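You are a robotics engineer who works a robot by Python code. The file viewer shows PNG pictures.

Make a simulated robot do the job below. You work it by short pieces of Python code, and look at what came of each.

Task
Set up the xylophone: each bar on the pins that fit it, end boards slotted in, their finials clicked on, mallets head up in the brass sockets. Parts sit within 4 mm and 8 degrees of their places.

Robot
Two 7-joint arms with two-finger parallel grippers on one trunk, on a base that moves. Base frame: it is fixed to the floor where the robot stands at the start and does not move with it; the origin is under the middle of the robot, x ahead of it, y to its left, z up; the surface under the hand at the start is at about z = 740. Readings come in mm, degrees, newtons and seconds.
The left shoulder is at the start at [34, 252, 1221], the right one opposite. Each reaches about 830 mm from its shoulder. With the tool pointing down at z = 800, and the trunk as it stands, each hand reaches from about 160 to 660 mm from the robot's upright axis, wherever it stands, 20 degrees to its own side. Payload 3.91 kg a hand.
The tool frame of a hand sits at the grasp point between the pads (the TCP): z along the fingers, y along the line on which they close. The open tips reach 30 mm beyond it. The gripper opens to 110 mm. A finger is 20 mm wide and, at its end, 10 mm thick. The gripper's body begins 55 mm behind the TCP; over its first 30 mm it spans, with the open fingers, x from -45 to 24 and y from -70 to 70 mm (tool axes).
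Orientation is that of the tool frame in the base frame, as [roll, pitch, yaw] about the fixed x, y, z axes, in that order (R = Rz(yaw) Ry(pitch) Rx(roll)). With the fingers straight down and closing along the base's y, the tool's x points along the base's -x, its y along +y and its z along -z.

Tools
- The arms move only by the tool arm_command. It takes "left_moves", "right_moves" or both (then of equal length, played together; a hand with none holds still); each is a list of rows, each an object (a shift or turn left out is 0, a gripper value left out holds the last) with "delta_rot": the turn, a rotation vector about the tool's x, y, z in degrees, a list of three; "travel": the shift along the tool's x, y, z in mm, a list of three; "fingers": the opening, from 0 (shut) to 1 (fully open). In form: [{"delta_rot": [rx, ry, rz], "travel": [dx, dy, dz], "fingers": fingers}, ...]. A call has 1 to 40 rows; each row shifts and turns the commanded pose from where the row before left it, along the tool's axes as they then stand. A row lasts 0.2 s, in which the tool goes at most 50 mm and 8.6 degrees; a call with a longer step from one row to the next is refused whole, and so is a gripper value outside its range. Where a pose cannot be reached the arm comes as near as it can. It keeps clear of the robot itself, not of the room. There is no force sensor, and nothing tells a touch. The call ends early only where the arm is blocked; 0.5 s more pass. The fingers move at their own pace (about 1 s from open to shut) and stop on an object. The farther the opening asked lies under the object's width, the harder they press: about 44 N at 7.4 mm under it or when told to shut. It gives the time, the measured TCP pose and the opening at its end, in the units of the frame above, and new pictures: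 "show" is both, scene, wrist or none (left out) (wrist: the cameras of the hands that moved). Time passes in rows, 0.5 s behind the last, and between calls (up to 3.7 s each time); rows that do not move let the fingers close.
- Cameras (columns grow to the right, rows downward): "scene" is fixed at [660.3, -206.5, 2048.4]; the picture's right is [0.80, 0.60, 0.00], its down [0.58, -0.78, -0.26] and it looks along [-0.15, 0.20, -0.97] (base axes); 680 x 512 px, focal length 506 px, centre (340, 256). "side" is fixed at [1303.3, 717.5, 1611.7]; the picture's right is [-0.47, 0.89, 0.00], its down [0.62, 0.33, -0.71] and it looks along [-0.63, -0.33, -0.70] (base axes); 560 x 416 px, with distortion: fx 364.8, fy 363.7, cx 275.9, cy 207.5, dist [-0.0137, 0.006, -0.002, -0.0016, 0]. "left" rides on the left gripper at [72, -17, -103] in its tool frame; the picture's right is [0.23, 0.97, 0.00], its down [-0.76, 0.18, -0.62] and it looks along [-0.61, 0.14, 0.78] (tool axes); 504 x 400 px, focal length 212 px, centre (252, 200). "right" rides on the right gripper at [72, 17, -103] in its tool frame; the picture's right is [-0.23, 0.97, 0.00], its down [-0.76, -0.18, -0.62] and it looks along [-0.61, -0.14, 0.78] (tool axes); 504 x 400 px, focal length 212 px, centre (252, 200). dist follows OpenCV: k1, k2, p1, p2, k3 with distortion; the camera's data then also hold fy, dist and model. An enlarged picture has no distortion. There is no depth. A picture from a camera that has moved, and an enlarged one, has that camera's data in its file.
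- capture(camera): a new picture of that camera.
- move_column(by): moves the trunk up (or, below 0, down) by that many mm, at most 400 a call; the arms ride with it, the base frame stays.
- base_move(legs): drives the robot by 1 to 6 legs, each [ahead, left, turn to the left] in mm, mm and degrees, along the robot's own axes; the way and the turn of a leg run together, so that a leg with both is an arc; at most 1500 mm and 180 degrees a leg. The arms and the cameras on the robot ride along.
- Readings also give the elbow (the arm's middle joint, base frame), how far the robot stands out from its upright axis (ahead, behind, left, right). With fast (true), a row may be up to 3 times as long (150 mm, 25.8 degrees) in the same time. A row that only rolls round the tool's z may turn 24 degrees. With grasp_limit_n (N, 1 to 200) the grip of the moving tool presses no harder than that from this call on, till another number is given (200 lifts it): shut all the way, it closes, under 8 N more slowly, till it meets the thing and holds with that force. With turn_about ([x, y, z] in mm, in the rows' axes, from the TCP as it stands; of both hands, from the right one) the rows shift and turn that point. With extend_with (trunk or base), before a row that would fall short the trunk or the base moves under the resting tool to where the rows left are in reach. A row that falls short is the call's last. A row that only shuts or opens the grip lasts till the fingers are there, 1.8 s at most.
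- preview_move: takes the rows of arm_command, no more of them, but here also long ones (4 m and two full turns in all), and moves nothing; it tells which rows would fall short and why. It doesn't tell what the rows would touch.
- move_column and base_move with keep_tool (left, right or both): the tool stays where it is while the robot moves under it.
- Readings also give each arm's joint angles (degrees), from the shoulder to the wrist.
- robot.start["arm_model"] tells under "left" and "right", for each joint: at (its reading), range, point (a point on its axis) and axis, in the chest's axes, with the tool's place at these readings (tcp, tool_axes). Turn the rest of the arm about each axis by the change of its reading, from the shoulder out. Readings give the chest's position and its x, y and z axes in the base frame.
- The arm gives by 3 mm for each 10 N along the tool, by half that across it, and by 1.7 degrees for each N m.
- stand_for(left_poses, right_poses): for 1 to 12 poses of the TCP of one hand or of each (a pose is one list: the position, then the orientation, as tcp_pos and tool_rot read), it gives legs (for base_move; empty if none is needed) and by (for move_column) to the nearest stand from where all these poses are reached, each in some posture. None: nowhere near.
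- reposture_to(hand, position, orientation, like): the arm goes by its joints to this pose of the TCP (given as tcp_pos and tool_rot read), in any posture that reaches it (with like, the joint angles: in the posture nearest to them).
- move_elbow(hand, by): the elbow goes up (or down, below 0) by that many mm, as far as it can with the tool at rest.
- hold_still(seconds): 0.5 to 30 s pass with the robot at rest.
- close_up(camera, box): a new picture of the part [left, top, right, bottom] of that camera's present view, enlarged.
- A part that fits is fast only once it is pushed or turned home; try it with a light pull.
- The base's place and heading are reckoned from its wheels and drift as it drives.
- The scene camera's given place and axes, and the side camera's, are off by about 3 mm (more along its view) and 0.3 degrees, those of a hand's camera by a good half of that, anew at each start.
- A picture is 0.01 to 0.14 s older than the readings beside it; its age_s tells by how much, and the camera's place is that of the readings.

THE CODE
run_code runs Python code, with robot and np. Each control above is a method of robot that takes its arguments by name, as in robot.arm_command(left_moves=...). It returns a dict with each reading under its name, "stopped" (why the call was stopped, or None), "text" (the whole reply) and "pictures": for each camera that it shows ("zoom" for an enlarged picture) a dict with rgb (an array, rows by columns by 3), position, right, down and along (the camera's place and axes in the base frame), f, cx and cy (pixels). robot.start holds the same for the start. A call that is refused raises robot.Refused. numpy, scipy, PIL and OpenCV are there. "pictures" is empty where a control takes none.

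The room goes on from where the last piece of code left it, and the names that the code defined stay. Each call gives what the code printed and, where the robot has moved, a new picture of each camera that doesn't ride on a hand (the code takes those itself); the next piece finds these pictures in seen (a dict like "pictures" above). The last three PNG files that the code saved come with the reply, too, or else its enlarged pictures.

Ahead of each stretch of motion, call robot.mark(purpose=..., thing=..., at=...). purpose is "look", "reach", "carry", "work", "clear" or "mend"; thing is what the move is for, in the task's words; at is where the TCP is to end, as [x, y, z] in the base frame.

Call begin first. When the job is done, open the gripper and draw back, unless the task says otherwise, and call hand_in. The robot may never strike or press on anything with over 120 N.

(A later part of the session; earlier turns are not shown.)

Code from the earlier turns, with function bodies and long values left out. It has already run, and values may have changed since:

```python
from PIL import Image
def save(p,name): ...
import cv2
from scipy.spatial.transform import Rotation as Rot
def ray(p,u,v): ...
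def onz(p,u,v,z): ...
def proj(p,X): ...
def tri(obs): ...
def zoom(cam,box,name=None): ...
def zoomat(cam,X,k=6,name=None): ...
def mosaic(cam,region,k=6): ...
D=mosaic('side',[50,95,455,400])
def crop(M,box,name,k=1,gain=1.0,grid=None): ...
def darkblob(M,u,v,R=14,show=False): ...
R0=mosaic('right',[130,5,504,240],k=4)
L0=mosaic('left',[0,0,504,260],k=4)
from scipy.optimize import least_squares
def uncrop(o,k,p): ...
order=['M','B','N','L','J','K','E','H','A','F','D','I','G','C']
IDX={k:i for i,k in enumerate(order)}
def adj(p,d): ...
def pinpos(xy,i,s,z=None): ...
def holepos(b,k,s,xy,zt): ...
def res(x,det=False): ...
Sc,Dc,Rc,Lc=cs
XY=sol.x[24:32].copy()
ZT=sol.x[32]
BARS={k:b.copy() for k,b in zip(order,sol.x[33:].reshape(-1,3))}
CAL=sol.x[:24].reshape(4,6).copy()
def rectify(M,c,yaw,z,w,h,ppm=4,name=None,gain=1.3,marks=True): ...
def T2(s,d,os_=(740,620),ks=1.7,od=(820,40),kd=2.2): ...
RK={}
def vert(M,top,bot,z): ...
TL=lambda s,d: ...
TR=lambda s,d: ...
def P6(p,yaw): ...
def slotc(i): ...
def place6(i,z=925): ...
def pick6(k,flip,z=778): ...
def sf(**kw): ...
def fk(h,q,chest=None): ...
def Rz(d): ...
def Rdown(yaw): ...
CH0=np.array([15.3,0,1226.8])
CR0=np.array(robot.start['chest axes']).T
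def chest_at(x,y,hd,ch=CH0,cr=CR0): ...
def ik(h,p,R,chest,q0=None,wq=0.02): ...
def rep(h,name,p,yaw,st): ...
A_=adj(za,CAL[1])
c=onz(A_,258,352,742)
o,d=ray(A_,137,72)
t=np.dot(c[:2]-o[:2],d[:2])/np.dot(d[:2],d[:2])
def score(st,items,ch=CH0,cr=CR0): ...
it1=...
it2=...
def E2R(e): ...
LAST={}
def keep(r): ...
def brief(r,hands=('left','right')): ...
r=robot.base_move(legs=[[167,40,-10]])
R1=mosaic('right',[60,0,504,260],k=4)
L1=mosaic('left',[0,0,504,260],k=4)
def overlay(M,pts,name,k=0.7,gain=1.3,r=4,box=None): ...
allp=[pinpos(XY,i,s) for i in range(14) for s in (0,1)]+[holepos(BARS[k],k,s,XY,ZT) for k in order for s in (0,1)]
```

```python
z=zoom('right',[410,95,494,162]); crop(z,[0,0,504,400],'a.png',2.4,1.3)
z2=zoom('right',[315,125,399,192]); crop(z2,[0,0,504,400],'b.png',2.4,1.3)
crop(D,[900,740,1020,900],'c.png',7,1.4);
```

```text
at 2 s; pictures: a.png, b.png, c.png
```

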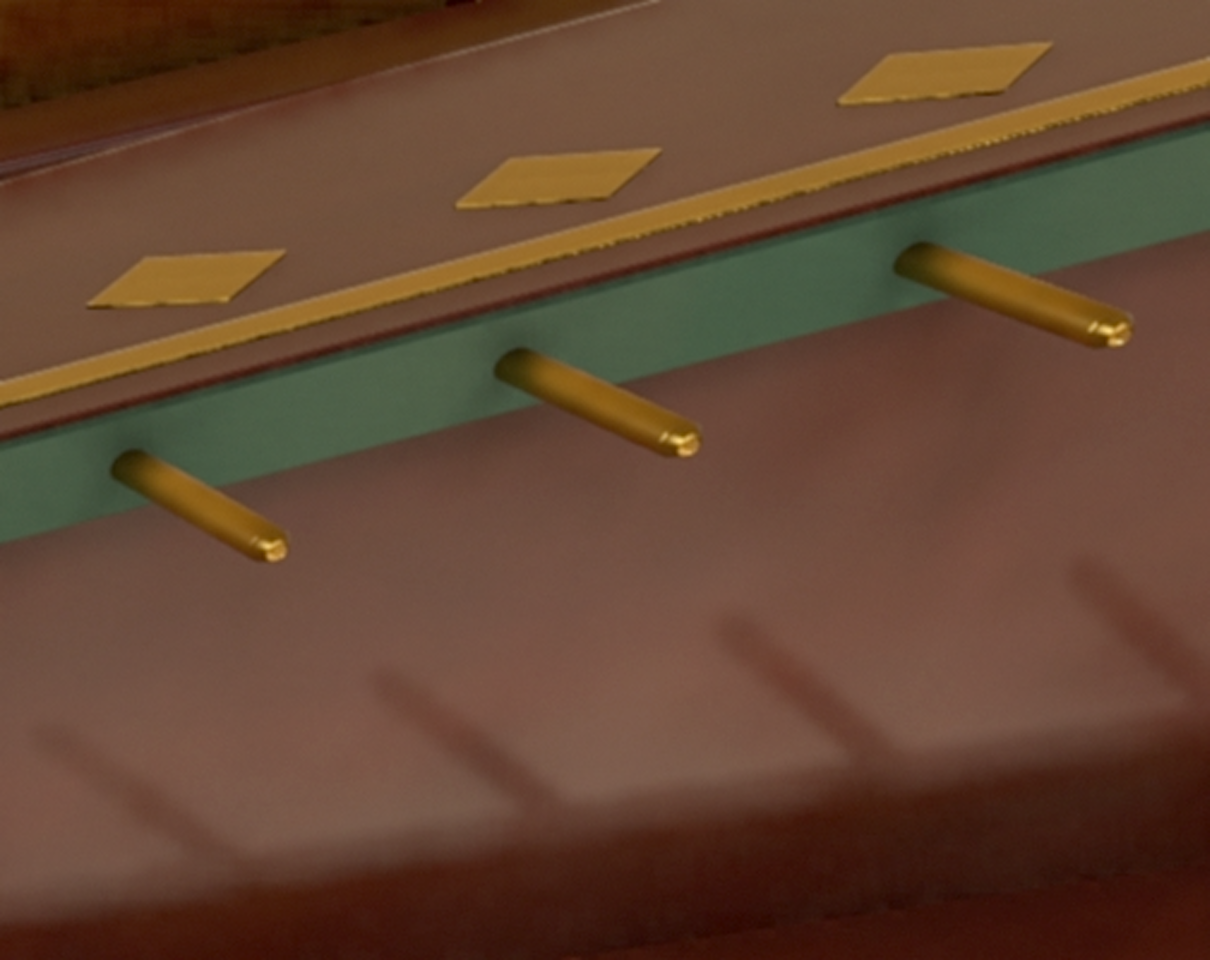

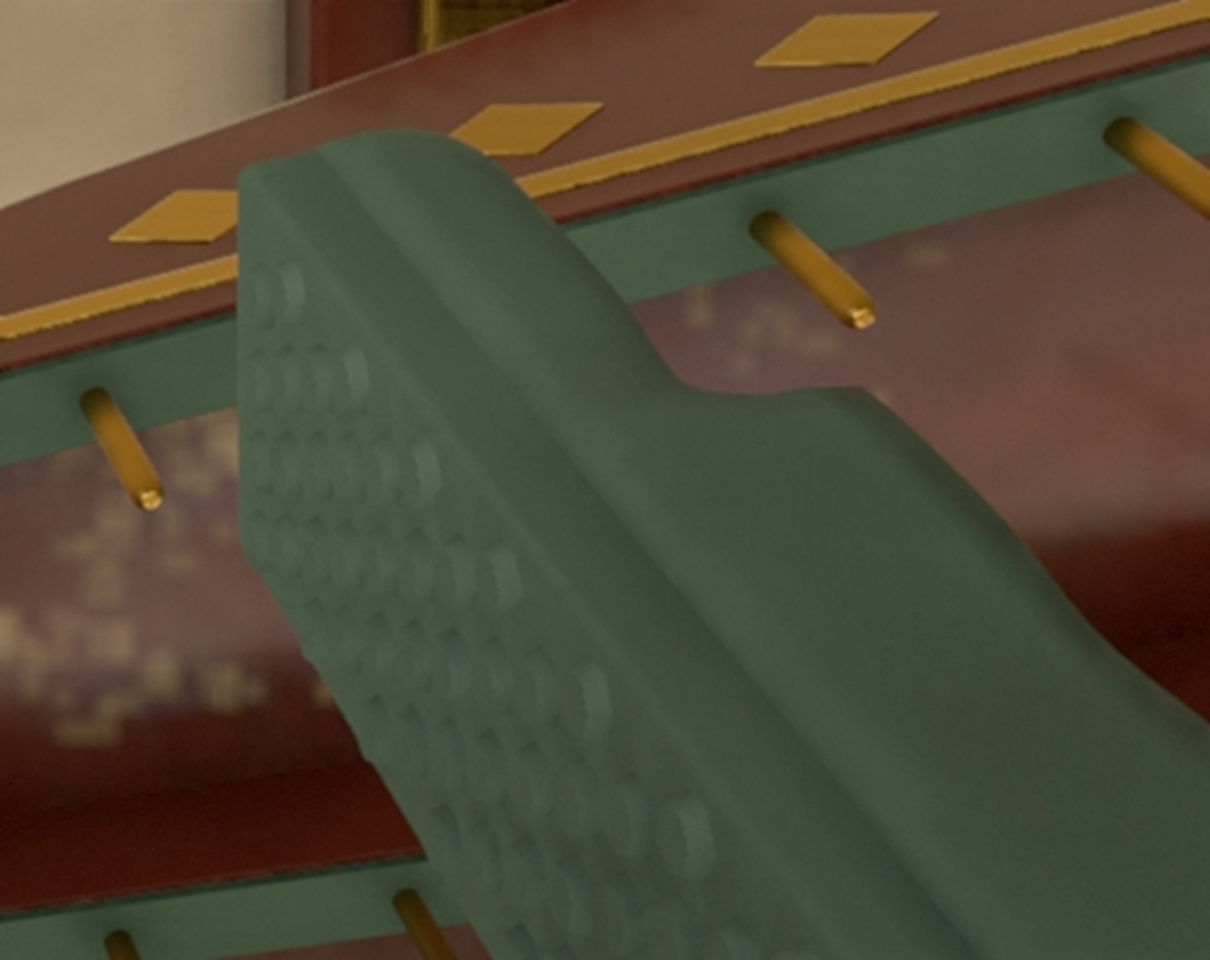

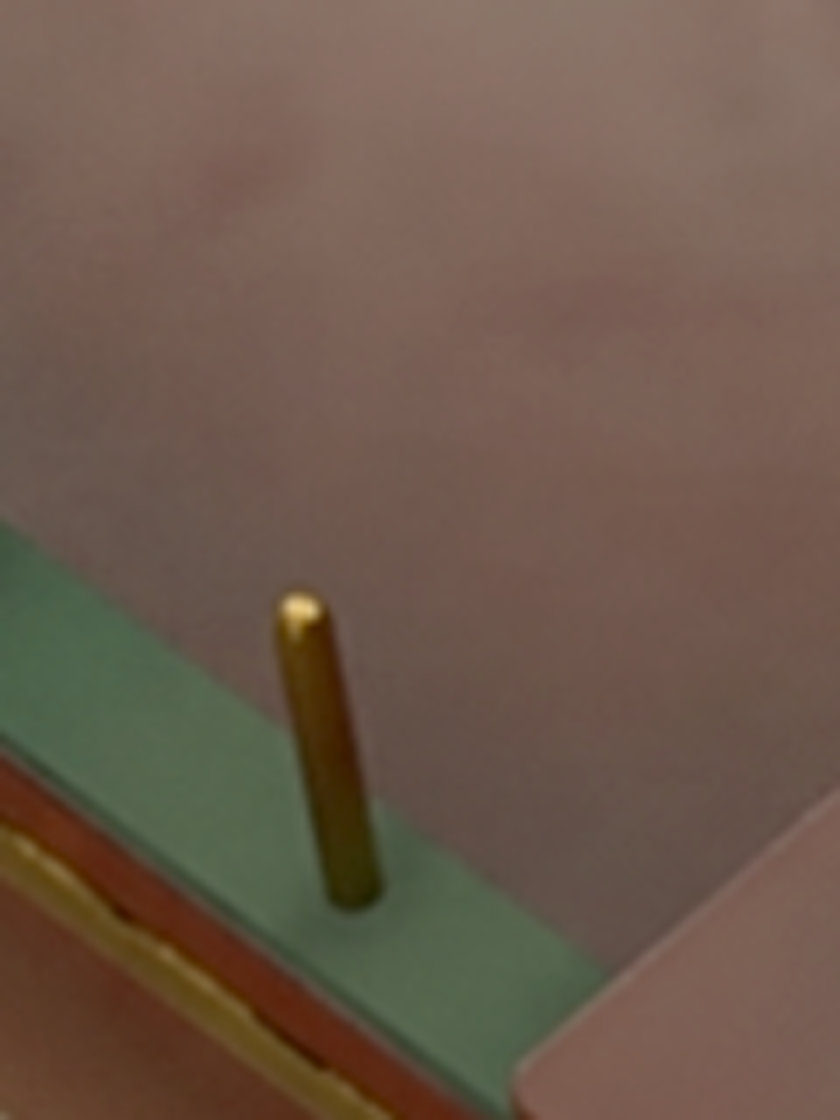

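```python
src=r'''
from scipy.ndimage import map_coordinates
from scipy.spatial import ConvexHull
def nom_mount(h):
    s=1 if h=='right' else -1
    al=np.array([-.6052,-s*.1418,.7834]);al/=np.linalg.norm(al); ri=np.cross([0,0,1.],al);ri/=np.linalg.norm(ri); ri*=np.sign(ri[1]); dn=np.cross(al,ri)
    return dict(position=np.array([72.4,s*17.,-103.2]),right=ri,down=dn,along=al)
def cam_at(M,h,p,R,cal=None):
    m=adj(nom_mount(h),MC[h] if cal is None else cal); q=dict(M)
    q['position']=p+R@m['position']
    for k in('right','down','along'): q[k]=R@m[k]
    return q
def circ(c,r,n=16):
    a=(np.arange(n)+.5)*2*np.pi/n
    return np.asarray(c)+r*np.c_[np.cos(a),np.sin(a),0*a],np.c_[-np.sin(a),np.cos(a),0*a]
def seg(a,b,step=6):
    a=np.asarray(a,float);b=np.asarray(b,float);n=max(2,int(np.linalg.norm(b-a)/step)); t=(np.arange(n)+.5)/n
    return a+t[:,None]*(b-a),np.tile((b-a)/np.linalg.norm(b-a),(n,1))
def cat(fs):
    fs=[f for f in fs if len(f[0])]
    return (np.vstack([f[0] for f in fs]),np.vstack([f[1] for f in fs])) if fs else (np.zeros((0,3)),np.zeros((0,3)))
PR=2.0;HR=3.15
def pin_feat(cam,tip,z0,base=True,r=None):
    r=PR if r is None else r
    d=tip-cam['position']; a=np.arctan2(d[1],d[0]); e=np.array([np.cos(a),np.sin(a),0]); s=np.array([-e[1],e[0],0]); up=np.array([0,0,1.])
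    el=np.hypot(d[0],d[1])/abs(d[2]); fs=[]
    if el>0.06:
        for sg in(1,-1):
            fs.append(seg(np.r_[tip[:2],z0+1]+sg*r*s,tip-3.5*up+sg*r*s,3))
    an=np.radians([-50,-25,0,25,50])
    dirs=np.cos(an)[:,None]*e+np.sin(an)[:,None]*s; tg=-np.sin(an)[:,None]*e+np.cos(an)[:,None]*s
    if base: fs.append((np.r_[tip[:2],z0]-r*dirs,tg))
    if el<0.25: fs.append((tip-2.5*up+r*dirs,tg))
    elif el>0.5: fs.append((tip+1.15*dirs[1:4],tg[1:4]))
    return cat(fs)
def blen(i): return 146+8*i
def bsp(i): return 81.76+4.48*i
def bar_feat(i,cam_local=None,ends=True,hole_n=16):
    L=blen(i)/2; fs=[circ([s*bsp(i)/2,0,0],HR,hole_n) for s in(-1,1)]
    for sg in(1,-1):
        z=-14 if (cam_local is not None and sg*cam_local[1]>19) else 0
        if z==0: fs.append(seg([-L+5,sg*17,0],[L-5,sg*17,0],9))
        if ends and not (cam_local is not None and sg*cam_local[0]>L+2): fs.append(seg([sg*L,-12,0],[sg*L,12,0],6))
    return cat(fs)
def xf(f,p,R): return f[0]@R.T+p,f[1]@R.T
def box_pts(lo,hi): return np.array([[x,y,z] for x in(lo[0],hi[0]) for y in(lo[1],hi[1]) for z in(lo[2],hi[2])],float)
def hit_box(o,X,lo,hi):
    d=X-o; d=np.where(np.abs(d)<1e-9,1e-9,d); t1=(np.array(lo)-o)/d;t2=(np.array(hi)-o)/d
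    tn=np.minimum(t1,t2).max(1);tf=np.maximum(t1,t2).min(1)
    return (tn<tf)&(tf>0)&(tn<0.995)
def visible(cam,X,boxes,margin=8):
    H,W=cam['rgb'].shape[:2]; uv=proj(cam,X); ok=(uv[:,0]>margin)&(uv[:,0]<W-margin)&(uv[:,1]>margin)&(uv[:,1]<H-margin)&((X-cam['position'])@cam['along']>20)
    for p,R,lo,hi in boxes: ok&=~hit_box(R.T@(cam['position']-p),(X-p)@R,lo,hi)
    return ok
def hand_boxes(p,R,w):
    b=[(p,R,[-45,-70,-100],[17,70,-55])]
    for s in(1,-1):
        for t,z0,z1 in((12,-55,31),(22,-55,10)):
            y=sorted([s*(w/2-1),s*(w/2+t)]); b.append((p,R,[-12,y[0],z0],[12,y[1],z1]))
    return b
def prep(M):
    if '_g' not in M:
        im=np.sqrt(M['rgb'].astype(np.float32)*255); M['_g']=cv2.GaussianBlur(im,(0,0),0.8)
    return M['_g']
def normals(cam,f):
    uv=proj(cam,f[0]); t=proj(cam,f[0]+.1*f[1])-uv; t/=np.linalg.norm(t,axis=1)[:,None]+1e-12
    return uv,np.c_[-t[:,1],t[:,0]]
def find_edges(g,uv,n,Rr,soft=True):
    s=np.arange(-Rr-1,Rr+1.01,.5); t=np.c_[n[:,1],-n[:,0]]; pr=0
    for o in(-1,0,1):
        Q=uv[:,None]+s[None,:,None]*n[:,None]+o*t[:,None]
        pr=pr+cv2.remap(g,Q[...,0].astype(np.float32),Q[...,1].astype(np.float32),cv2.INTER_LINEAR,borderMode=cv2.BORDER_REPLICATE)/3
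    G=np.linalg.norm(pr[:,2:]-pr[:,:-2],axis=2); s=s[1:-1]
    pk=np.zeros_like(G,bool); pk[:,1:-1]=(G[:,1:-1]>=G[:,:-2])&(G[:,1:-1]>=G[:,2:])
    sc=np.minimum(G,25)*pk*np.exp(-.5*(s/(Rr*.7))**2); j=np.clip(sc.argmax(1),1,len(s)-2); ii=np.arange(len(j))
    a,b,c=G[ii,j-1],G[ii,j],G[ii,j+1]; off=s[j]+.5*np.clip(.5*(a-c)/np.minimum(a-2*b+c,-1e-6),-1,1)
    return uv+off[:,None]*n,(b>4)&(sc.max(1)>0)
def grad_score(M,uv,n):
    if '_gx' not in M:
        g=cv2.GaussianBlur(prep(M),(0,0),1.0); M['_gx']=cv2.Sobel(g,cv2.CV_32F,1,0)/8; M['_gy']=cv2.Sobel(g,cv2.CV_32F,0,1)/8
    H,W=M['_gx'].shape[:2]; x=np.clip(np.round(uv[...,0]).astype(int),0,W-1);y=np.clip(np.round(uv[...,1]).astype(int),0,H-1)
    return np.minimum(np.linalg.norm(M['_gx'][y,x]*n[...,0:1]+M['_gy'][y,x]*n[...,1:2],axis=-1),12).mean(-1)
def pose_add(p,R,d): return p+d[:3],Rot.from_rotvec(np.radians(d[3:6])).as_matrix()@R
def bar_pose(k): return np.array([BARS[k][0],BARS[k][1],ZT]),Rz(BARS[k][2])
def world_feats(cam,boxes,bars=True,pins=True,maxd=1e9):
    fs=[]; bx=list(boxes)
    for i in PLACED: bx.append((np.r_[slotc(i)[:2],XY[7]+14],Rz(XY[2]),[-blen(i)/2,-17,-14],[blen(i)/2,17,-.2]))
    if pins:
        for i in range(14):
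            for s in(0,1): fs.append(pin_feat(cam,pinpos(XY,i,s),XY[7]+(16 if i in PLACED else 0),i not in PLACED))
        fs+=EXTRA
    if bars:
        for k in ONTABLE:
            p,R=bar_pose(k); fs.append(xf(bar_feat(IDX[k],R.T@(cam['position']-p)),p,R))
        bx.append((np.r_[XY[:2],0],Rz(XY[2]),[-62,-325,800],[62,325,XY[7]-1]))
    f=cat(fs); ok=visible(cam,f[0],bx)&(np.linalg.norm(f[0]-cam['position'],axis=1)<maxd)
    return f[0][ok],f[1][ok]
def draw(M,sets,name,k=1.0,box=None,gain=1.3):
    im=(255*(M['rgb']/255.)**(1/gain)).astype(np.uint8)
    l,t=(0,0) if box is None else (max(0,int(box[0])),max(0,int(box[1])))
    if box is not None: im=im[t:int(box[3]),l:int(box[2])]
    im=cv2.resize(im,None,fx=k,fy=k,interpolation=cv2.INTER_AREA if k<1 else cv2.INTER_CUBIC).copy()
    for uv,col in sets:
        for u,v in uv:
            if abs(u)<2e4 and abs(v)<2e4: cv2.circle(im,(int(round(((u-l+.5)*k-.5)*8)),int(round(((v-t+.5)*k-.5)*8))),8,col,-1,cv2.LINE_AA,3)
    Image.fromarray(im).save(name)
def fit_tool(M,h,p,R,w,extra_boxes=(),search=6,step=.5,sig=(5,5,5,.3,.3,.5),name=None,quiet=False,**kw):
    g=prep(M); boxes=lambda p,R:hand_boxes(p,R,w)+[(p+R@a,R@B,lo,hi) for a,B,lo,hi in extra_boxes]
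    cam=cam_at(M,h,p,R); f=world_feats(cam,boxes(p,R),**kw); d=np.zeros(6)
    if search:
        uv,n=normals(cam,f); best=(-1,)
        for dz in np.arange(-2,2.1,1.):
            for dx in np.arange(-search,search+.01,step):
                dy=np.arange(-search,search+.01,step); off=np.c_[dy*0+dx,dy,dy*0+dz]
                sc=grad_score(M,proj(cam,f[0][None]-off[:,None]),n[None]); j=sc.argmax()
                if sc[j]>best[0]: best=(sc[j],off[j])
        d[:3]=best[1]
    for Rr in(5,4,3,2.5,2.5):
        p1,R1_=pose_add(p,R,d); cam=cam_at(M,h,p1,R1_); f=world_feats(cam,boxes(p1,R1_),**kw); uv,n=normals(cam,f)
        e,ok=find_edges(g,uv,n,Rr); X=f[0][ok];e=e[ok];n=n[ok]
        fun=lambda x:np.r_[((proj(cam_at(M,h,*pose_add(p,R,x)),X)-e)*n).sum(1),2*x/np.array(sig)]
        s=least_squares(fun,d,loss='soft_l1',f_scale=.6); d=s.x
    r=fun(d)[:-6]; p1,R1_=pose_add(p,R,d)
    if not quiet: print('tool fit d',d.round(2),'n',len(r),'of',len(ok),'med %.2f'%np.median(np.abs(r)),'in1px %.2f'%np.mean(np.abs(r)<1),'sd',np.sqrt(np.diag(np.linalg.inv(s.jac.T@s.jac))).round(2))
    if name: draw(M,[(proj(cam_at(M,h,p1,R1_),f[0]),(0,255,255))],name,0.8)
    return p1,R1_,dict(X=X,e=e,n=n,all=f[0])
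'''
open('lib1.py','w').write(src); exec(src)
MC={'right':np.zeros(6),'left':np.zeros(6)}; PLACED=[]; ONTABLE=list(order); EXTRA=[]
XY[4:7]=[40,81.76,4.48]
pr,Rr_,_=fit_tool(R1,'right',np.array(LAST['right_tcp_pos']),E2R(LAST['right_tool_rot']),110,search=12,step=.75,name='a.png')
pl,Rl_,_=fit_tool(L1,'left',np.array(LAST['left_tcp_pos']),E2R(LAST['left_tool_rot']),110,search=12,step=.75,name='b.png')
for h,M in(('right',R0),('left',L0)): fit_tool(M,h,np.array(robot.start[h+'_tcp_pos']),E2R(robot.start[h+'_tool_rot']),110,search=5)
```

```text
tool fit d [-3.65 -0.02  1.46 -0.06  0.06 -0.08] n 452 of 452 med 0.50 in1px 0.91 sd [0.28 0.2  0.11 0.03 0.05 0.02]
tool fit d [-3.77 -1.37 -2.55  0.06  0.03 -0.15] n 831 of 831 med 0.45 in1px 0.92 sd [0.14 0.09 0.09 0.01 0.02 0.01]
tool fit d [-1.05  1.06  0.89 -0.03  0.22 -0.12] n 481 of 488 med 0.53 in1px 0.87 sd [0.42 0.2  0.24 0.03 0.07 0.01]
tool fit d [ 0.31 -0.05 -2.88  0.   -0.06  0.01] n 265 of 276 med 0.38 in1px 0.97 sd [0.44 0.31 0.29 0.02 0.08 0.01]
at 2 s; pictures: a.png, b.png
```

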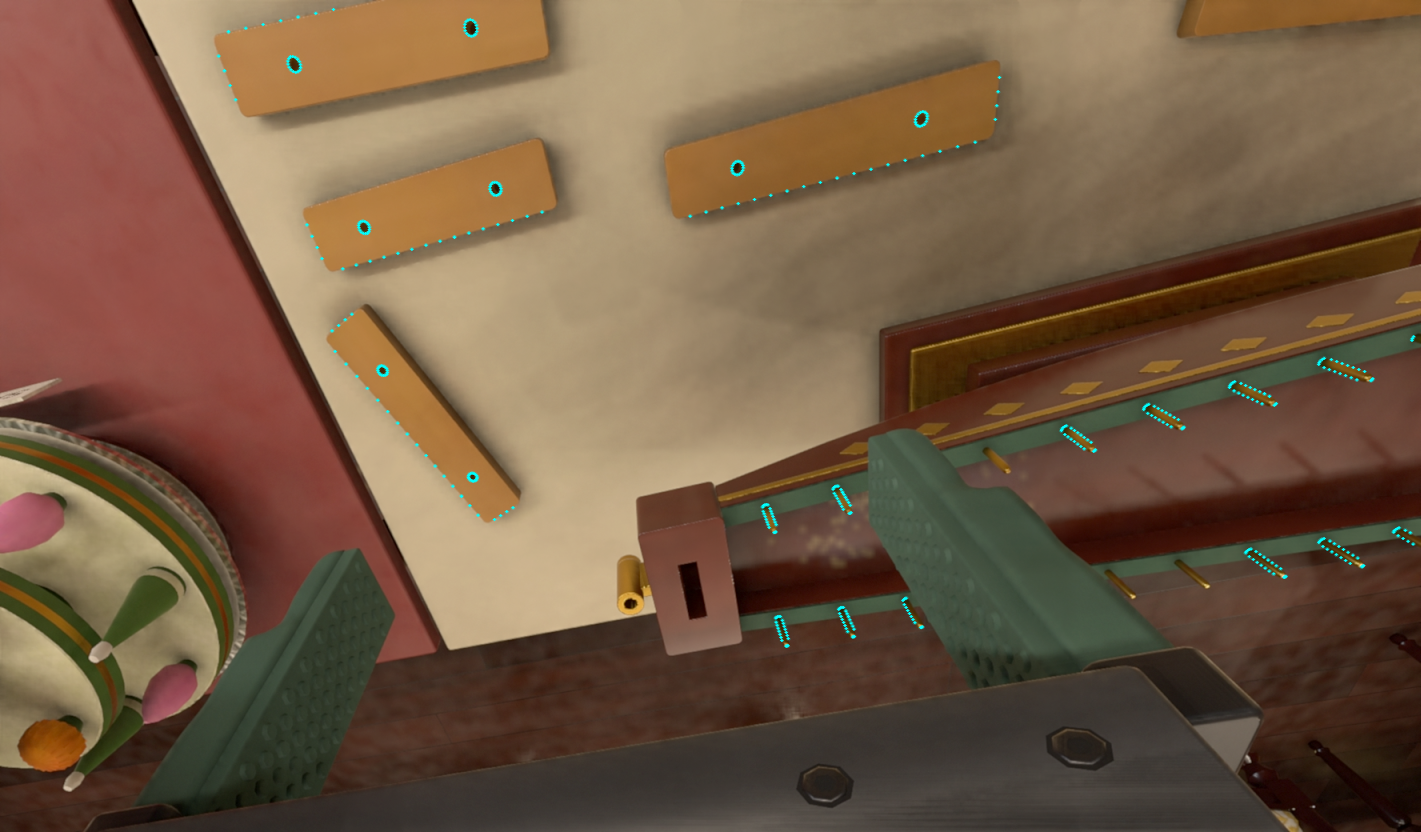

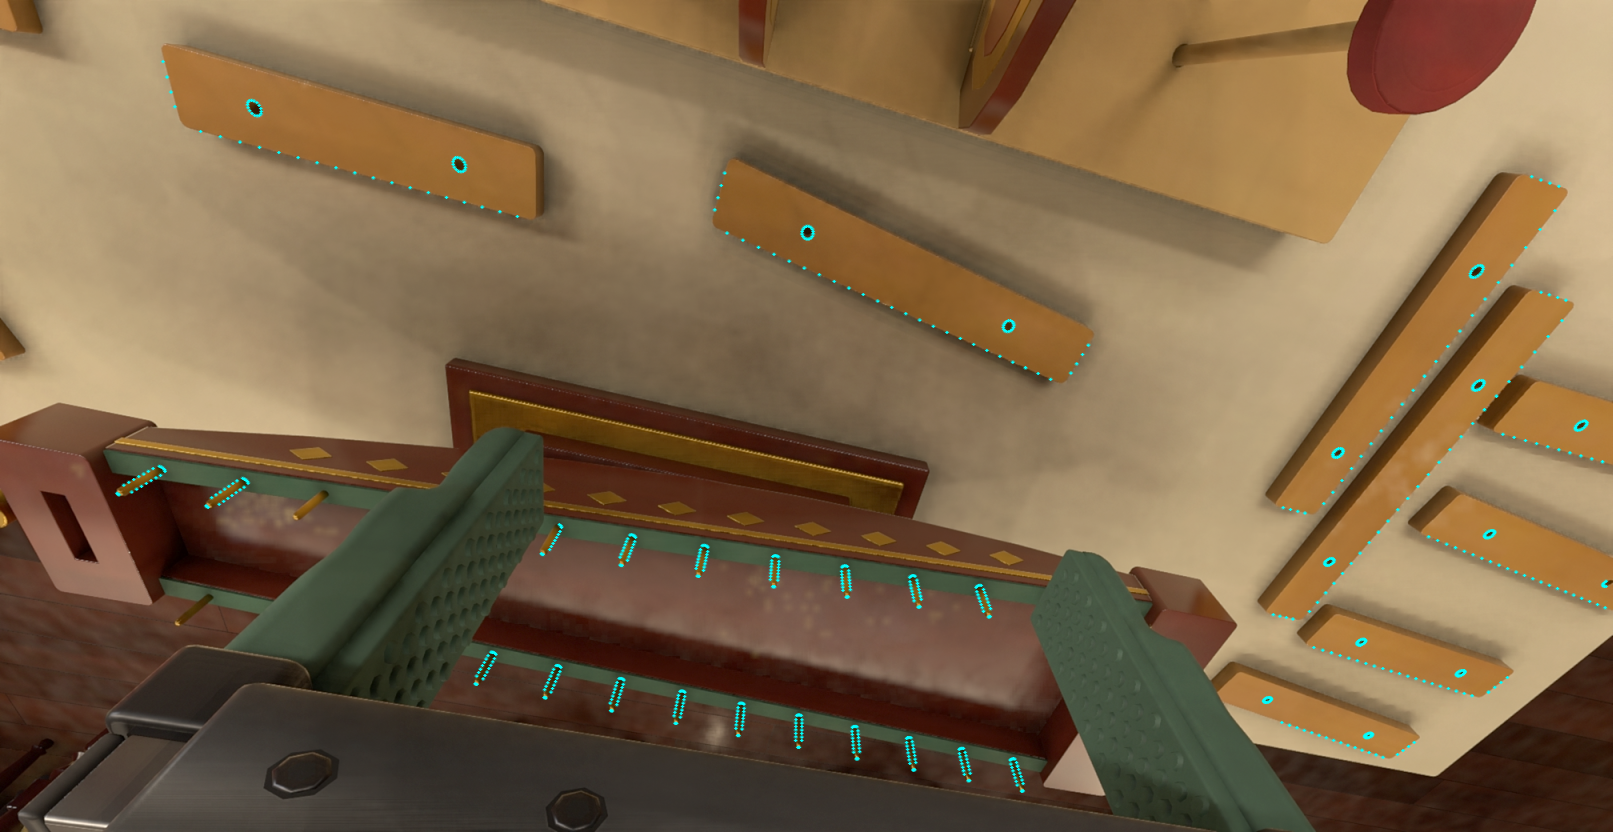

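```python
def feats_param(cam,boxes,xy,B,zt,pr,hr,sel=None):
    global PR,HR
    PR,HR=pr,hr; fs=[]
    for i in range(14):
        for s in(0,1): fs.append(pin_feat(cam,pinpos(xy,i,s),xy[7]))
    for k in order:
        b=B[IDX[k]]; p=np.array([b[0],b[1],zt]);R=Rz(b[2]); fs.append(xf(bar_feat(IDX[k],R.T@(cam['position']-p)),p,R))
    return cat(fs)
tools={}
for nm,h,M,p,R in [('R0','right',R0,robot.start['right_tcp_pos'],E2R(robot.start['right_tool_rot'])),('L0','left',L0,robot.start['left_tcp_pos'],E2R(robot.start['left_tool_rot'])),('R1','right',R1,pr,Rr_),('L1','left',L1,pl,Rl_)]:
    a,b,_=fit_tool(M,h,np.array(p),R,110,search=4,quiet=True); tools[nm]=(h,M,a,b)
views=[(Sc,[]),(Dc,[])]+[(cam_at(M,h,a,b),hand_boxes(a,b,110)) for h,M,a,b in tools.values()]
B0=np.array([BARS[k] for k in order])
def unpack(x):
    xy=XY.copy(); xy[[0,1,2,3,7]]+=x[36:41]; return xy,B0+x[44:].reshape(-1,3),ZT+x[41],2+x[42],3.15+x[43]
x=np.zeros(44+42)
for Rr in (3,2.5):
    meas=[]
    for j,(c,bx) in enumerate(views):
        f0=feats_param(c,bx,*unpack(x)); ca=adj(c,x[6*j:6*j+6])
        ok=visible(ca,f0[0],bx+[(np.r_[XY[:2],0],Rz(XY[2]),[-62,-325,800],[62,325,XY[7]-1])]); uv,n=normals(ca,f0); e,k2=find_edges(prep(c),uv,n,Rr); ok&=k2
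        meas.append((f0[0],ok,e,n))
    # linearise model points in the model parameters
    Js=[]
    for j,(c,bx) in enumerate(views):
        J=[]
        for a in range(36,len(x)):
            xx=x.copy();xx[a]+=1e-4; g=feats_param(c,bx,*unpack(xx))[0]
            J.append((g-meas[j][0])/1e-4 if g.shape==meas[j][0].shape else 0*meas[j][0])
        Js.append(np.array(J)[:,meas[j][1]])
    xl=x.copy()
    def fun(x):
        r=[]
        for j,(c,bx) in enumerate(views):
            X,ok,e,n=meas[j]; Xn=X[ok]+np.tensordot(x[36:]-xl[36:],Js[j],1)
            r.append(((proj(adj(c,x[6*j:6*j+6]),Xn)-e[ok])*n[ok]).sum(1))
        return np.r_[np.concatenate(r),x[[36,37,38,41]]*100,x[:36]*.01]
    s=least_squares(fun,x,loss='soft_l1',f_scale=.5); x=s.x; r=fun(x)[:-40]; print(np.median(np.abs(r)),len(r))
print(x[:36].reshape(6,6));print(x[36:44]);print(np.abs(x[44:]).reshape(-1,3).max(0))
XY,B1,ZT,PR,HR=unpack(x); BARS={k:b for k,b in zip(order,B1)}; Sc=adj(Sc,x[:6]);Dc=adj(Dc,x[6:12]); print(XY,ZT,PR,HR)
for nm,(h,M,a,b) in tools.items():
    rd=robot.start if nm[1]=='0' else LAST
    fit_tool(M,h,np.array(rd[h+'_tcp_pos']),E2R(rd[h+'_tool_rot']),110,search=6)
for h,M in(('right',R1),('left',L1)):
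    c=cam_at(M,h,np.zeros(3),np.eye(3)); P=[[x_,y_,30] for x_ in np.arange(-10,10.1,2) for y_ in(-55,55)]+[[x_,y_,z_] for x_ in(-10,10) for y_ in(-55,55) for z_ in range(-20,30,5)]
    uv=proj(c,P); draw(M,[(uv,(0,255,255))],h+'.png',1.1,[uv[:,0].min()-20,uv[:,1].min()-60,uv[:,0].max()+20,uv[:,1].min()+400])
```

```text
0.1929184996872707 4724
0.19554995919882623 4735
[[ 1.14  1.75  0.93  0.08 -0.04  0.02]
 [ 0.45 -1.83  0.26 -0.09 -0.02  0.05]
 [-0.04 -0.15  0.32 -0.02  0.04  0.04]
 [-0.15  0.07  0.42 -0.    0.02  0.01]
 [-0.47  0.01  0.2   0.01  0.09  0.07]
 [ 0.3   0.06 -0.22 -0.03 -0.04 -0.02]]
[-0.   -0.   -0.    0.41  0.59  0.   -0.19 -0.26]
[0.3  0.65 0.06]
[712.61  18.53  -9.9  892.97  40.    81.76   4.48 866.33] 755.521832679197 1.81350873410269 2.8940756172081836
tool fit d [-0.97  1.08  0.55  0.03  0.18 -0.13] n 481 of 488 med 0.26 in1px 0.99 sd [0.33 0.15 0.19 0.02 0.05 0.01]
tool fit d [ 0.73 -0.06 -3.12  0.02 -0.05  0.01] n 265 of 275 med 0.23 in1px 0.98 sd [0.41 0.26 0.26 0.02 0.07 0.01]
tool fit d [-3.64 -0.33  1.29  0.05  0.03 -0.08] n 453 of 453 med 0.23 in1px 0.99 sd [0.25 0.17 0.09 0.03 0.04 0.01]
tool fit d [-3.82 -1.16 -2.31  0.02  0.   -0.15] n 831 of 831 med 0.20 in1px 0.98 sd [0.12 0.07 0.07 0.01 0.02 0.01]
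at 2 s; pictures: right.png, left.png
```

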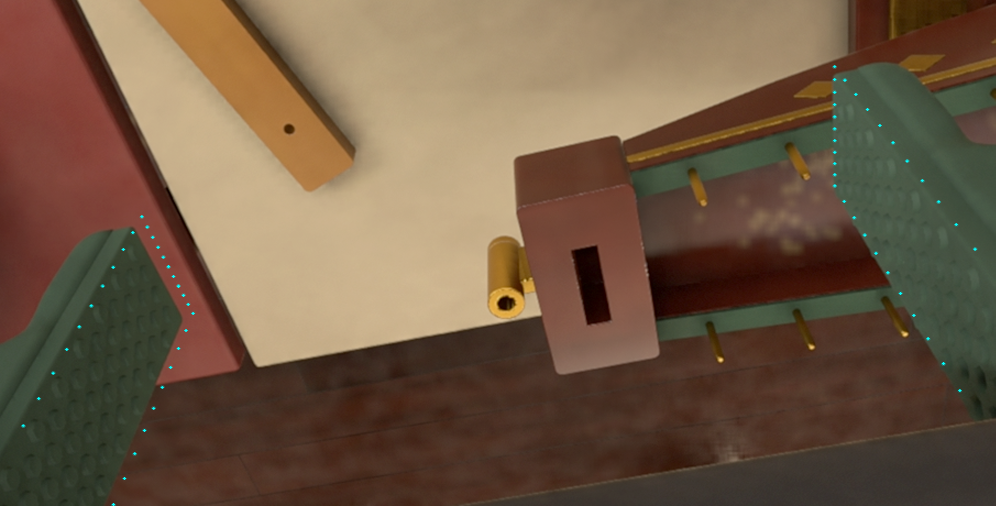

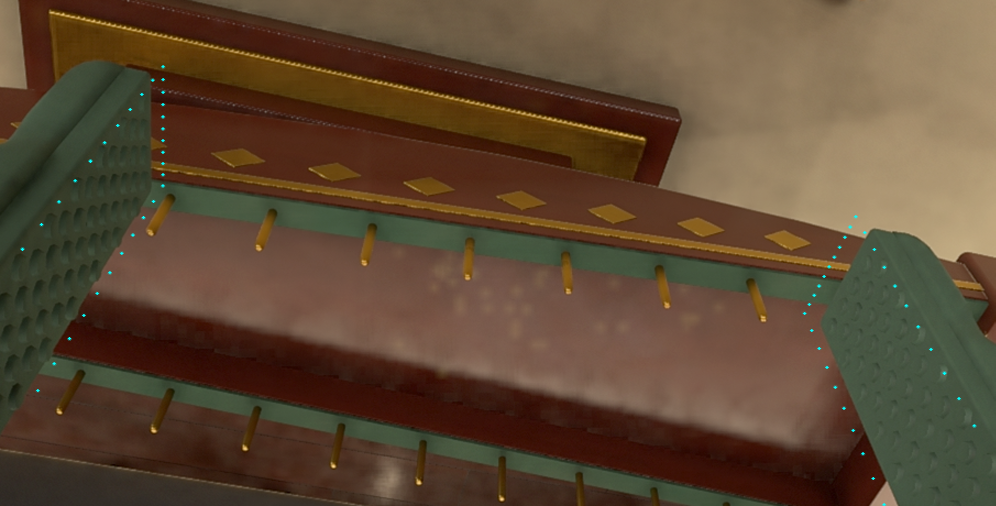

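```python
cor={'right':[(134,228),(182,318),(834,74),(835,186)],'left':[(150,72),(152,188),(870,229),(822,320)]}
obs={}
for h,M in(('right',R1),('left',L1)):
    c=cam_at(M,h,np.zeros(3),np.eye(3),np.zeros(6)); P=[[x_,y_,30] for x_ in np.arange(-10,10.1,2) for y_ in(-55,55)]+[[x_,y_,z_] for x_ in(-10,10) for y_ in(-55,55) for z_ in range(-20,30,5)]
    uv=proj(c,P); o=(int(uv[:,0].min()-20),int(uv[:,1].min()-60)); obs[h]=np.array([uncrop(o,1.1,p) for p in cor[h]])
def fun(x):
    r=[]
    for j,(h,M) in enumerate((('right',R1),('left',L1))):
        c=cam_at(M,h,np.zeros(3),np.eye(3),x[6*j:6*j+6]); a,w=x[12:14]
        r+=list(((proj(c,[[a,-w,30],[-a,-w,30],[a,w,30],[-a,w,30]])-obs[h])/1.0).ravel())
    return np.r_[r,x[:12]/np.array([1.8,1.8,1.8,.17,.17,.17]*2),(x[12]-10)/1,(x[13]-55)/.4]
s=least_squares(fun,np.r_[np.zeros(12),10,55]); print(s.x,fun(s.x)[:16])
MC={'right':s.x[:6],'left':s.x[6:12]}
for h in MC: print(h,adj(nom_mount(h),MC[h])['position'])
for nm,(h,M,a,b) in tools.items():
    rd=robot.start if nm[1]=='0' else LAST
    fit_tool(M,h,np.array(rd[h+'_tcp_pos']),E2R(rd[h+'_tool_rot']),110,search=6)
```

```text
[ 0.77 -0.92  0.48  0.05 -0.02  0.18 -0.5  -1.71  4.25  0.04 -0.03 -0.03  9.35 55.69] [-0.39 -0.33  0.34 -0.29  0.28  0.53 -0.19 -0.05  0.67  0.83 -0.48 -0.59  0.85 -0.74 -1.22  0.35]
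right [  72.63   17.84 -102.25]
left [ 71.02 -17.19 -98.81]
tool fit d [-0.59  0.23  1.59 -0.08  0.16  0.02] n 490 of 497 med 0.24 in1px 0.99 sd [0.32 0.15 0.19 0.02 0.05 0.01]
tool fit d [-0.6   0.2   1.32  0.07 -0.07  0.01] n 265 of 344 med 0.24 in1px 0.98 sd [0.42 0.26 0.26 0.02 0.07 0.01]
tool fit d [-3.46 -1.21  2.32 -0.06  0.02  0.07] n 457 of 457 med 0.22 in1px 0.98 sd [0.24 0.18 0.09 0.03 0.04 0.01]
tool fit d [-5.09 -0.65  2.13  0.06 -0.03 -0.16] n 817 of 817 med 0.19 in1px 0.98 sd [0.12 0.07 0.07 0.01 0.02 0.01]
at 2 s; pictures: none, as the robot has not moved
```

```python
src2=r'''
def yaw_of(R): return np.degrees(np.arctan2(R[1,0],R[0,0]))
def vecR(v): return Rot.from_rotvec(np.radians([v[4],v[5],0])).as_matrix()@Rdown(v[3])
def plan(h,wps,Tb=0.4,start=None):
    # wps: (x,y,z,yaw[,opening mm[,speed[,tilt]]]); state: x,y,z,yaw,tx,ty,opening
    cur=np.array(ST[h] if start is None else start,float); ts=[0.];vs=[cur]
    for w in wps:
        if isinstance(w,(int,float)): ts.append(ts[-1]+w);vs.append(vs[-1]); continue
        w=list(w)+[None]*(7-len(w)); n=vs[-1].copy()
        for j in range(4):
            if w[j] is not None: n[j]=w[j]
        if w[4] is not None: n[6]=w[4]
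        if w[6] is not None: n[4:6]=w[6]
        sp=w[5] or 225.
        dt=max(np.linalg.norm(n[:3]-vs[-1][:3])/sp,np.linalg.norm(n[3:6]-vs[-1][3:6])/41.5,1e-3)
        ts.append(ts[-1]+dt);vs.append(n)
    ts=np.array(ts);vs=np.array(vs); N=int(np.ceil((ts[-1]+Tb)/.2-1e-6)); ts*=(N*.2-Tb)/ts[-1]
    out=[]
    for k in range(1,N+1):
        tt=k*.2-Tb*(np.arange(40)+.5)/40 if Tb else np.array([k*.2]); out.append([np.interp(tt,ts,vs[:,j]).mean() for j in range(7)])
    out[-1]=vs[-1]
    return np.array(out)
def to_rows(s0,states):
    rows=[];a=np.array(s0,float)
    for b in states:
        Ra,Rb=vecR(a),vecR(b)
        row={'travel':[float(x) for x in Ra.T@(b[:3]-a[:3])],'delta_rot':[float(x) for x in np.degrees(Rot.from_matrix(Ra.T@Rb).as_rotvec())]}
        if abs(b[6]-a[6])>1e-6: row['fingers']=float(np.clip(b[6]/110,0,1))
        rows.append(row); a=b
    return rows
def grip(s,w):
    s=np.array(s,float); s[6]=w; return s[None]
def prev(h,states):
    rows=to_rows(ST[h],states); r=robot.preview_move(**{h+'_moves':rows[:40]}); print('preview',len(rows),r['text']); return r
def go(h,states,quiet=False,**kw):
    r=robot.arm_command(**{h+'_moves':to_rows(ST[h],states)},**kw); ST[h]=np.array(states[-1],float); keep(r)
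    p=np.array(r[h+'_tcp_pos']);R=E2R(r[h+'_tool_rot'])
    e=W_of(p)-ST[h][:3]; er=np.degrees(Rot.from_matrix(Rz(OFF[3])@R@vecR(ST[h]).T).as_rotvec())
    if not quiet or r['stopped']: print('t',r['t'],'stopped',r['stopped'],h,'state',ST[h].round(1),'read-cmd',e.round(1),er.round(2),'w',r[h+'_grip_width'],'q',r[h+'_joint angles'],'elbow',r[h+'_elbow'])
    if r['stopped'] or np.linalg.norm(e)>6: print(r['text']); raise RuntimeError('motion fell short')
    return r
def W_of(p): return Rz(OFF[3])@np.asarray(p,float)+OFF[:3]
def O_of(p): return [round(float(x),1) for x in Rz(-OFF[3])@(np.asarray(p[:3],float)-OFF[:3])]
def mark(purpose,thing,p): robot.mark(purpose=purpose,thing=thing,at=O_of(p))
def snap(h,k=3): return mosaic(h,[0,0,504,300],k=k)
'''
open('lib2.py','w').write(src2); exec(src2)
OFF=np.array([-4.3,-0.9,2.0,0.0])
ST={'right':np.r_[497.3-3.6,-266.8-1.1,1115.5+2.2,169.85,0,0,110],'left':np.r_[539.5-4.9,100.1-.7,1094.8+2.1,169.8,0,0,110]}
ZG=ZT+30-7.5
b=BARS['J']; pl_=plan('right',[(b[0],b[1],ZG+90,b[2],52),(b[0],b[1],ZG+35,b[2],52,120)])
r=prev('right',pl_)
```

```text
preview 16 every row is in reach
at 2 s; pictures: scene, side
```

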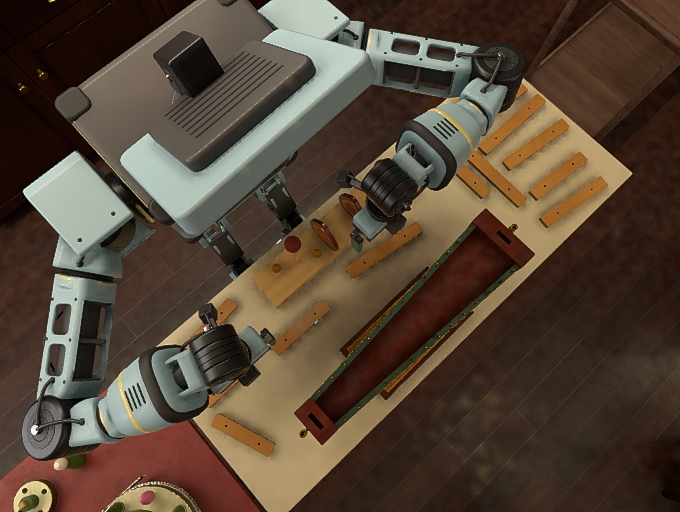

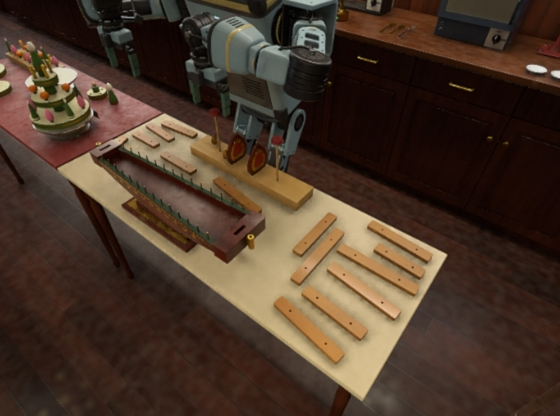

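```python
mark('reach','bar',[b[0],b[1],ZG])
r=go('right',pl_)
M=snap('right'); s=ST['right']
p1,R1_,info=fit_tool(M,'right',s[:3],vecR(s),s[6],search=4,name='a.png')
```

```text
t 5.6 stopped None right state [ 488.4 -136.4  813.    79.2    0.     0.    52. ] read-cmd [0.3 0.  1. ] [-0.08  0.12 -0.01] w 52.7 q [69.5, 32.0, -89.1, 113.4, -125.9, 85.6, -6.8] elbow [376.3, -418.3, 1043.1]
tool fit d [ 1.16  0.36  0.1  -0.06  0.28  0.08] n 58 of 59 med 0.36 in1px 0.84 sd [0.2  0.2  0.22 0.16 0.19 0.08]
at 6 s; pictures: scene, side, a.png
```

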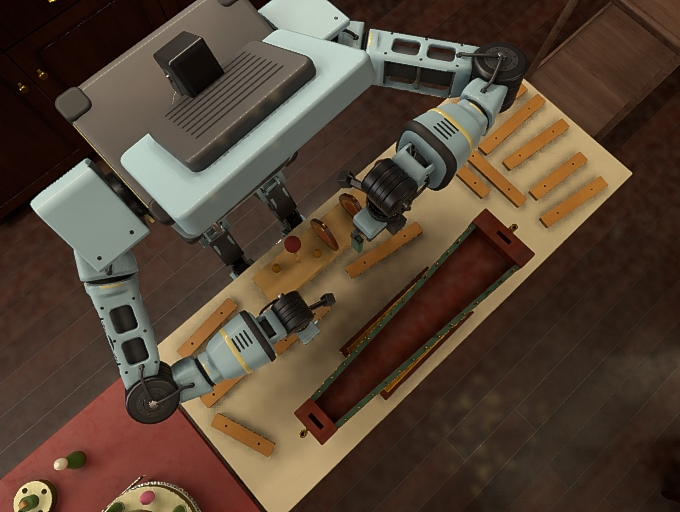

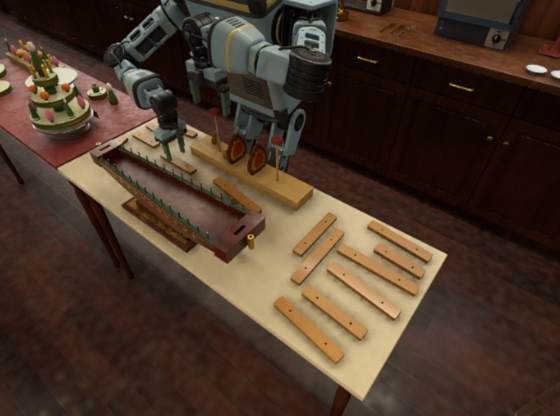

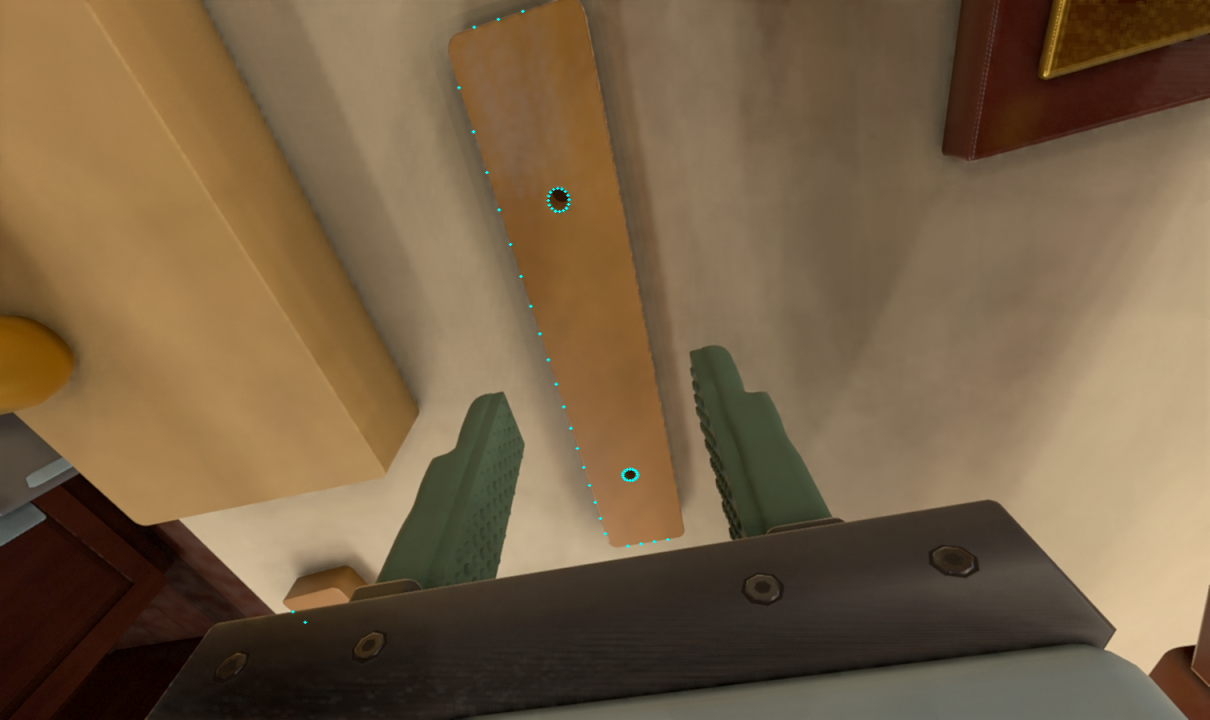

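```python
src3=r'''
def hand_boxes(p,R,w):
    b=[(p,R,[-45,-70,-100],[22,70,-55])]
    for s in(1,-1):
        for t,z0,z1 in((12,-55,31),(20,-55,10)):
            y=sorted([s*(w/2-1.5),s*(w/2+t)]); b.append((p,R,[-12,y[0],z0],[12,y[1],z1]))
    return b
def grid(lo,hi,st=6):
    ax=[np.linspace(a,b,max(2,int((b-a)/st)+1)) for a,b in zip(lo,hi)]; P=np.stack(np.meshgrid(*ax),-1).reshape(-1,3)
    return P[(np.isclose(P,lo)|np.isclose(P,hi)).any(1)]
def cylp(c,r,z0,z1): return np.vstack([circ([c[0],c[1],z],r,12)[0] for z in np.linspace(z0,z1,max(2,int((z1-z0)/5)))]+[[[c[0],c[1],z1]]])
def XL(P): return np.asarray(P,float)@Rz(XY[2]).T+np.r_[XY[:2],0]
def board_pts(c,z0):
    P=[]
    for z,hw in zip(np.linspace(0,112,20),np.interp(np.linspace(0,112,20),[0,20,60,85,112],[38,50,48,36,9])): P.append(grid([-hw,-6,z],[hw,6,z+.1],6))
    return np.vstack(P+[cylp([0,0],3,112,125)])@Rz(-10.5).T+[c[0],c[1],z0]
OBS={}
def reset_obs():
    P=[]
    for y in np.arange(-285,286,5.):
        hw=bsp(y/40+6.5)/2+7; P+=[[s*hw,y,z] for s in(-1,1) for z in(810,830,850,866)]+[[s*(hw-13),y,866] for s in(-1,1)]
    OBS['body']=XL(np.vstack([P,grid([-52,-333,830],[52,-287,875.5]),grid([-82,287,830],[82,333,875.5]),grid([-85,-165,741],[85,165,760],10),cylp([0,-350],9,830,876),cylp([0,350],9,830,876)]))
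    OBS['pins']=np.vstack([cylp(pinpos(XY,i,s),2,866,893) for i in range(14) for s in(0,1)])
    OBS['rack']=grid([-50,-260,741],[50,260,780],8)@Rz(-10.3).T+[412.5,129.5,0]
    for n in('malR','malL'): OBS[n]=np.vstack([cylp(RK[n+'_base'],4,780,940),cylp(RK[n+'_top'],19,938,954)])
    OBS['boardR']=board_pts(RK['pegR'],780);OBS['boardL']=board_pts(RK['pegL'],780)
    for n in('fin1','fin2'): OBS[n]=cylp(RK[n],11,780,821)
    OBS['orn']=np.vstack([cylp([525,-702],130,742,900),cylp([525,-702],90,900,970),cylp([525,-702],55,970,1030),cylp([525,-702],20,1030,1115)])
def sdf_box(P,lo,hi):
    c=(np.array(lo)+hi)/2;e=(np.array(hi)-lo)/2;q=np.abs(P-c)-e
    return np.linalg.norm(np.maximum(q,0),axis=1)+np.minimum(q.max(1),0)
def clear(h,states,held=None,skip=(),arm=True,show=45,start=None):
    sg=1 if h=='right' else -1; S_=np.vstack([ST[h] if start is None else start,states]); S_=np.vstack([S_,(S_[1:]+S_[:-1])/2]); res={}
    obs=dict(OBS)
    for k in ONTABLE: p,R=bar_pose(k); obs['bar'+k]=grid([-blen(IDX[k])/2,-17,-1],[blen(IDX[k])/2,17,0],5)@R.T+p
    for i in PLACED: obs['set%d'%i]=grid([-blen(i)/2,-17,-1],[blen(i)/2,17,0],5)@Rz(XY[2]).T+np.r_[slotc(i)[:2],XY[7]+14]
    o=ST['left' if h=='right' else 'right']; oh='left' if h=='right' else 'right'
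    w_=o[:3]+vecR(o)@[0,0,-190]; el=W_of(LAST[oh+'_elbow'])
    obs['otherhand']=np.vstack([np.vstack([grid([-45,-70,-240],[95,70,-55],20),grid([-10,-70,-55],[10,70,30],20)])@vecR(o).T+o[:3]]+[grid(c-55,c+55,55) for c in np.linspace(w_,el,6)])
    ch=(W_of(LAST['chest position']),Rz(OFF[3])@np.array(LAST['chest axes']).T); q=LAST[h+'_joint angles']
    obs['chest']=grid([-100,-165,-320],[115,165,100],15)@ch[1].T+ch[0]
    for j,s in enumerate(S_):
        R=vecR(s); w=max(s[6],0 if held is None else held[2])
        parts={'body':([-45,-70,-85],[24,70,-55]),'wrist':([-55,-55,-240],[50,55,-85]),'cam':([45,sg*17-22,-140],[97,sg*17+22,-85])}
        for a in(1,-1):
            y=sorted([a*w/2,a*(w/2+10)]);y2=sorted([a*w/2,a*(w/2+17)]); parts['tip%d'%a]=([-10,y[0],5],[10,y[1],30]); parts['fin%d'%a]=([-12,y2[0],-55],[12,y2[1],5])
        if held is not None: parts['held']=held[:2]
        if arm and j<=len(states):
            q,e,m,d=ik(h,s[:3],R,ch,q); pts=fk(h,q)[2]; a=ch[0]+ch[1]@pts[3][0]; a[2]-=40; b=s[:3]+R@[0,0,-190]
        for n,P in obs.items():
            if n in skip: continue
            Q=(P-s[:3])@R
            if np.linalg.norm(Q,axis=1).min()<330:
                for pn,(lo,hi) in parts.items():
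                    d=sdf_box(Q,lo,hi).min(); key=(n,pn[:3])
                    if d<res.get(key,(1e9,))[0]: res[key]=(d,j if j<=len(states) else j-len(states)-.5)
            if arm and j<=len(states) and n!='chest':
                t=np.clip((P-a)@(b-a)/np.dot(b-a,b-a),0,1); d=np.linalg.norm(P-a-t[:,None]*(b-a),axis=1).min()-60
                if d<res.get((n,'arm'),(1e9,))[0]: res[n,'arm']=(d,j)
    print('clear(%d rows):'%len(states),'; '.join('%s/%s %.0f@%g'%(*k,*v) for k,v in sorted(res.items(),key=lambda x:x[1][0]) if v[0]<show))
    return res
def heldbar(i,off=0,zt=22.5): return ([-blen(i)/2+off,-17,zt],[blen(i)/2+off,17,zt+14],34)
def sync(h,p,R,tilt=0.0):
    s=ST[h]; dv=np.degrees(Rot.from_matrix(R@vecR(s).T).as_rotvec()); s[:3]=p; s[3]+=dv[2]; s[4:6]+=tilt*dv[:2]
'''
open('lib3.py','w').write(src3); exec(src3); reset_obs()
print([ (Rz(-XY[2])@(RK[n]-np.r_[XY[:2],0])).round(1) for n in RK if n[:2] in('sl','so')])
ST['right'][:3]+=[0.9,0.3,0.4]
YP=180+XY[2]; ZH=XY[3]+7+36.5   # bar bottom 7 mm over the pin tips
b=BARS['J']; i=4; c=slotc(i)
p_a=plan('right',[(b[0],b[1],ZG,b[2],None,80)]); p_a=np.vstack([p_a,p_a[-1:],grip(p_a[-1],0)])
p_b=plan('right',[(None,None,ZG+35,None,None,120),(b[0]+25,b[1],ZH+15,b[2]+35),(c[0],c[1],ZH+15,YP),(None,None,ZH,None,None,80)],start=p_a[-1])
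clear('right',p_b,heldbar(i),skip=['barJ'],start=p_a[-1]);
```

```text
[array([-21.6, 305.2, 875.3]), array([-20.7, 316.5, 876.1]), array([ 21.3, 316.1, 875.3]), array([ 20.8, 304.8, 875.2]), array([  0.1, 349.6, 875.5]), array([ -21.2, -315.5,  875.3]), array([ -20.9, -304.6,  875.7]), array([  21.3, -304.9,  875.5]), array([  21. , -315.8,  875.5]), array([   0. , -349.9,  875.1])]
clear(16 rows): pins/hel 7@16; pins/tip 28@12; body/hel 34@16; rack/fin 38@0
at 6 s; pictures: none, as the robot has not moved
```

```python
r=go('right',p_a,grasp_limit_n=25)
assert 29<r['right_grip_width']<36
ONTABLE.remove('J')
mark('carry','bar',[c[0],c[1],XY[7]+36.5])
r=go('right',p_b)
M=snap('right'); s=ST['right']
hb=[(np.zeros(3),np.eye(3),[-blen(i)/2-3,-19,21],[blen(i)/2+3,19,37])]
p1,R1_,info=fit_tool(M,'right',s[:3],vecR(s),34,extra_boxes=hb,search=4,name='a.png')
```

```text
t 8.2 stopped None right state [ 488.4 -136.4  778.    79.2    0.     0.     0. ] read-cmd [-0.6 -1.4 -0.9] [-0.08  0.12  0.09] w 33.6 q [67.7, 31.0, -91.9, 108.8, -128.6, 81.0, -7.9] elbow [375.3, -414.8, 1030.3]
t 11.8 stopped None right state [695.4 -80.  936.5 170.1   0.    0.    0. ] read-cmd [-1.   1.5 -1.1] [ 0.12  0.08 -0.1 ] w 33.4 q [93.5, 8.0, -87.2, 70.3, -102.3, 86.6, -117.9] elbow [486.6, -301.1, 1145.6]
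tool fit d [-0.88  0.02 -1.08  0.03  0.15 -0.03] n 274 of 274 med 0.31 in1px 0.89 sd [0.07 0.07 0.05 0.04 0.06 0.01]
at 12 s; pictures: scene, side, a.png
```

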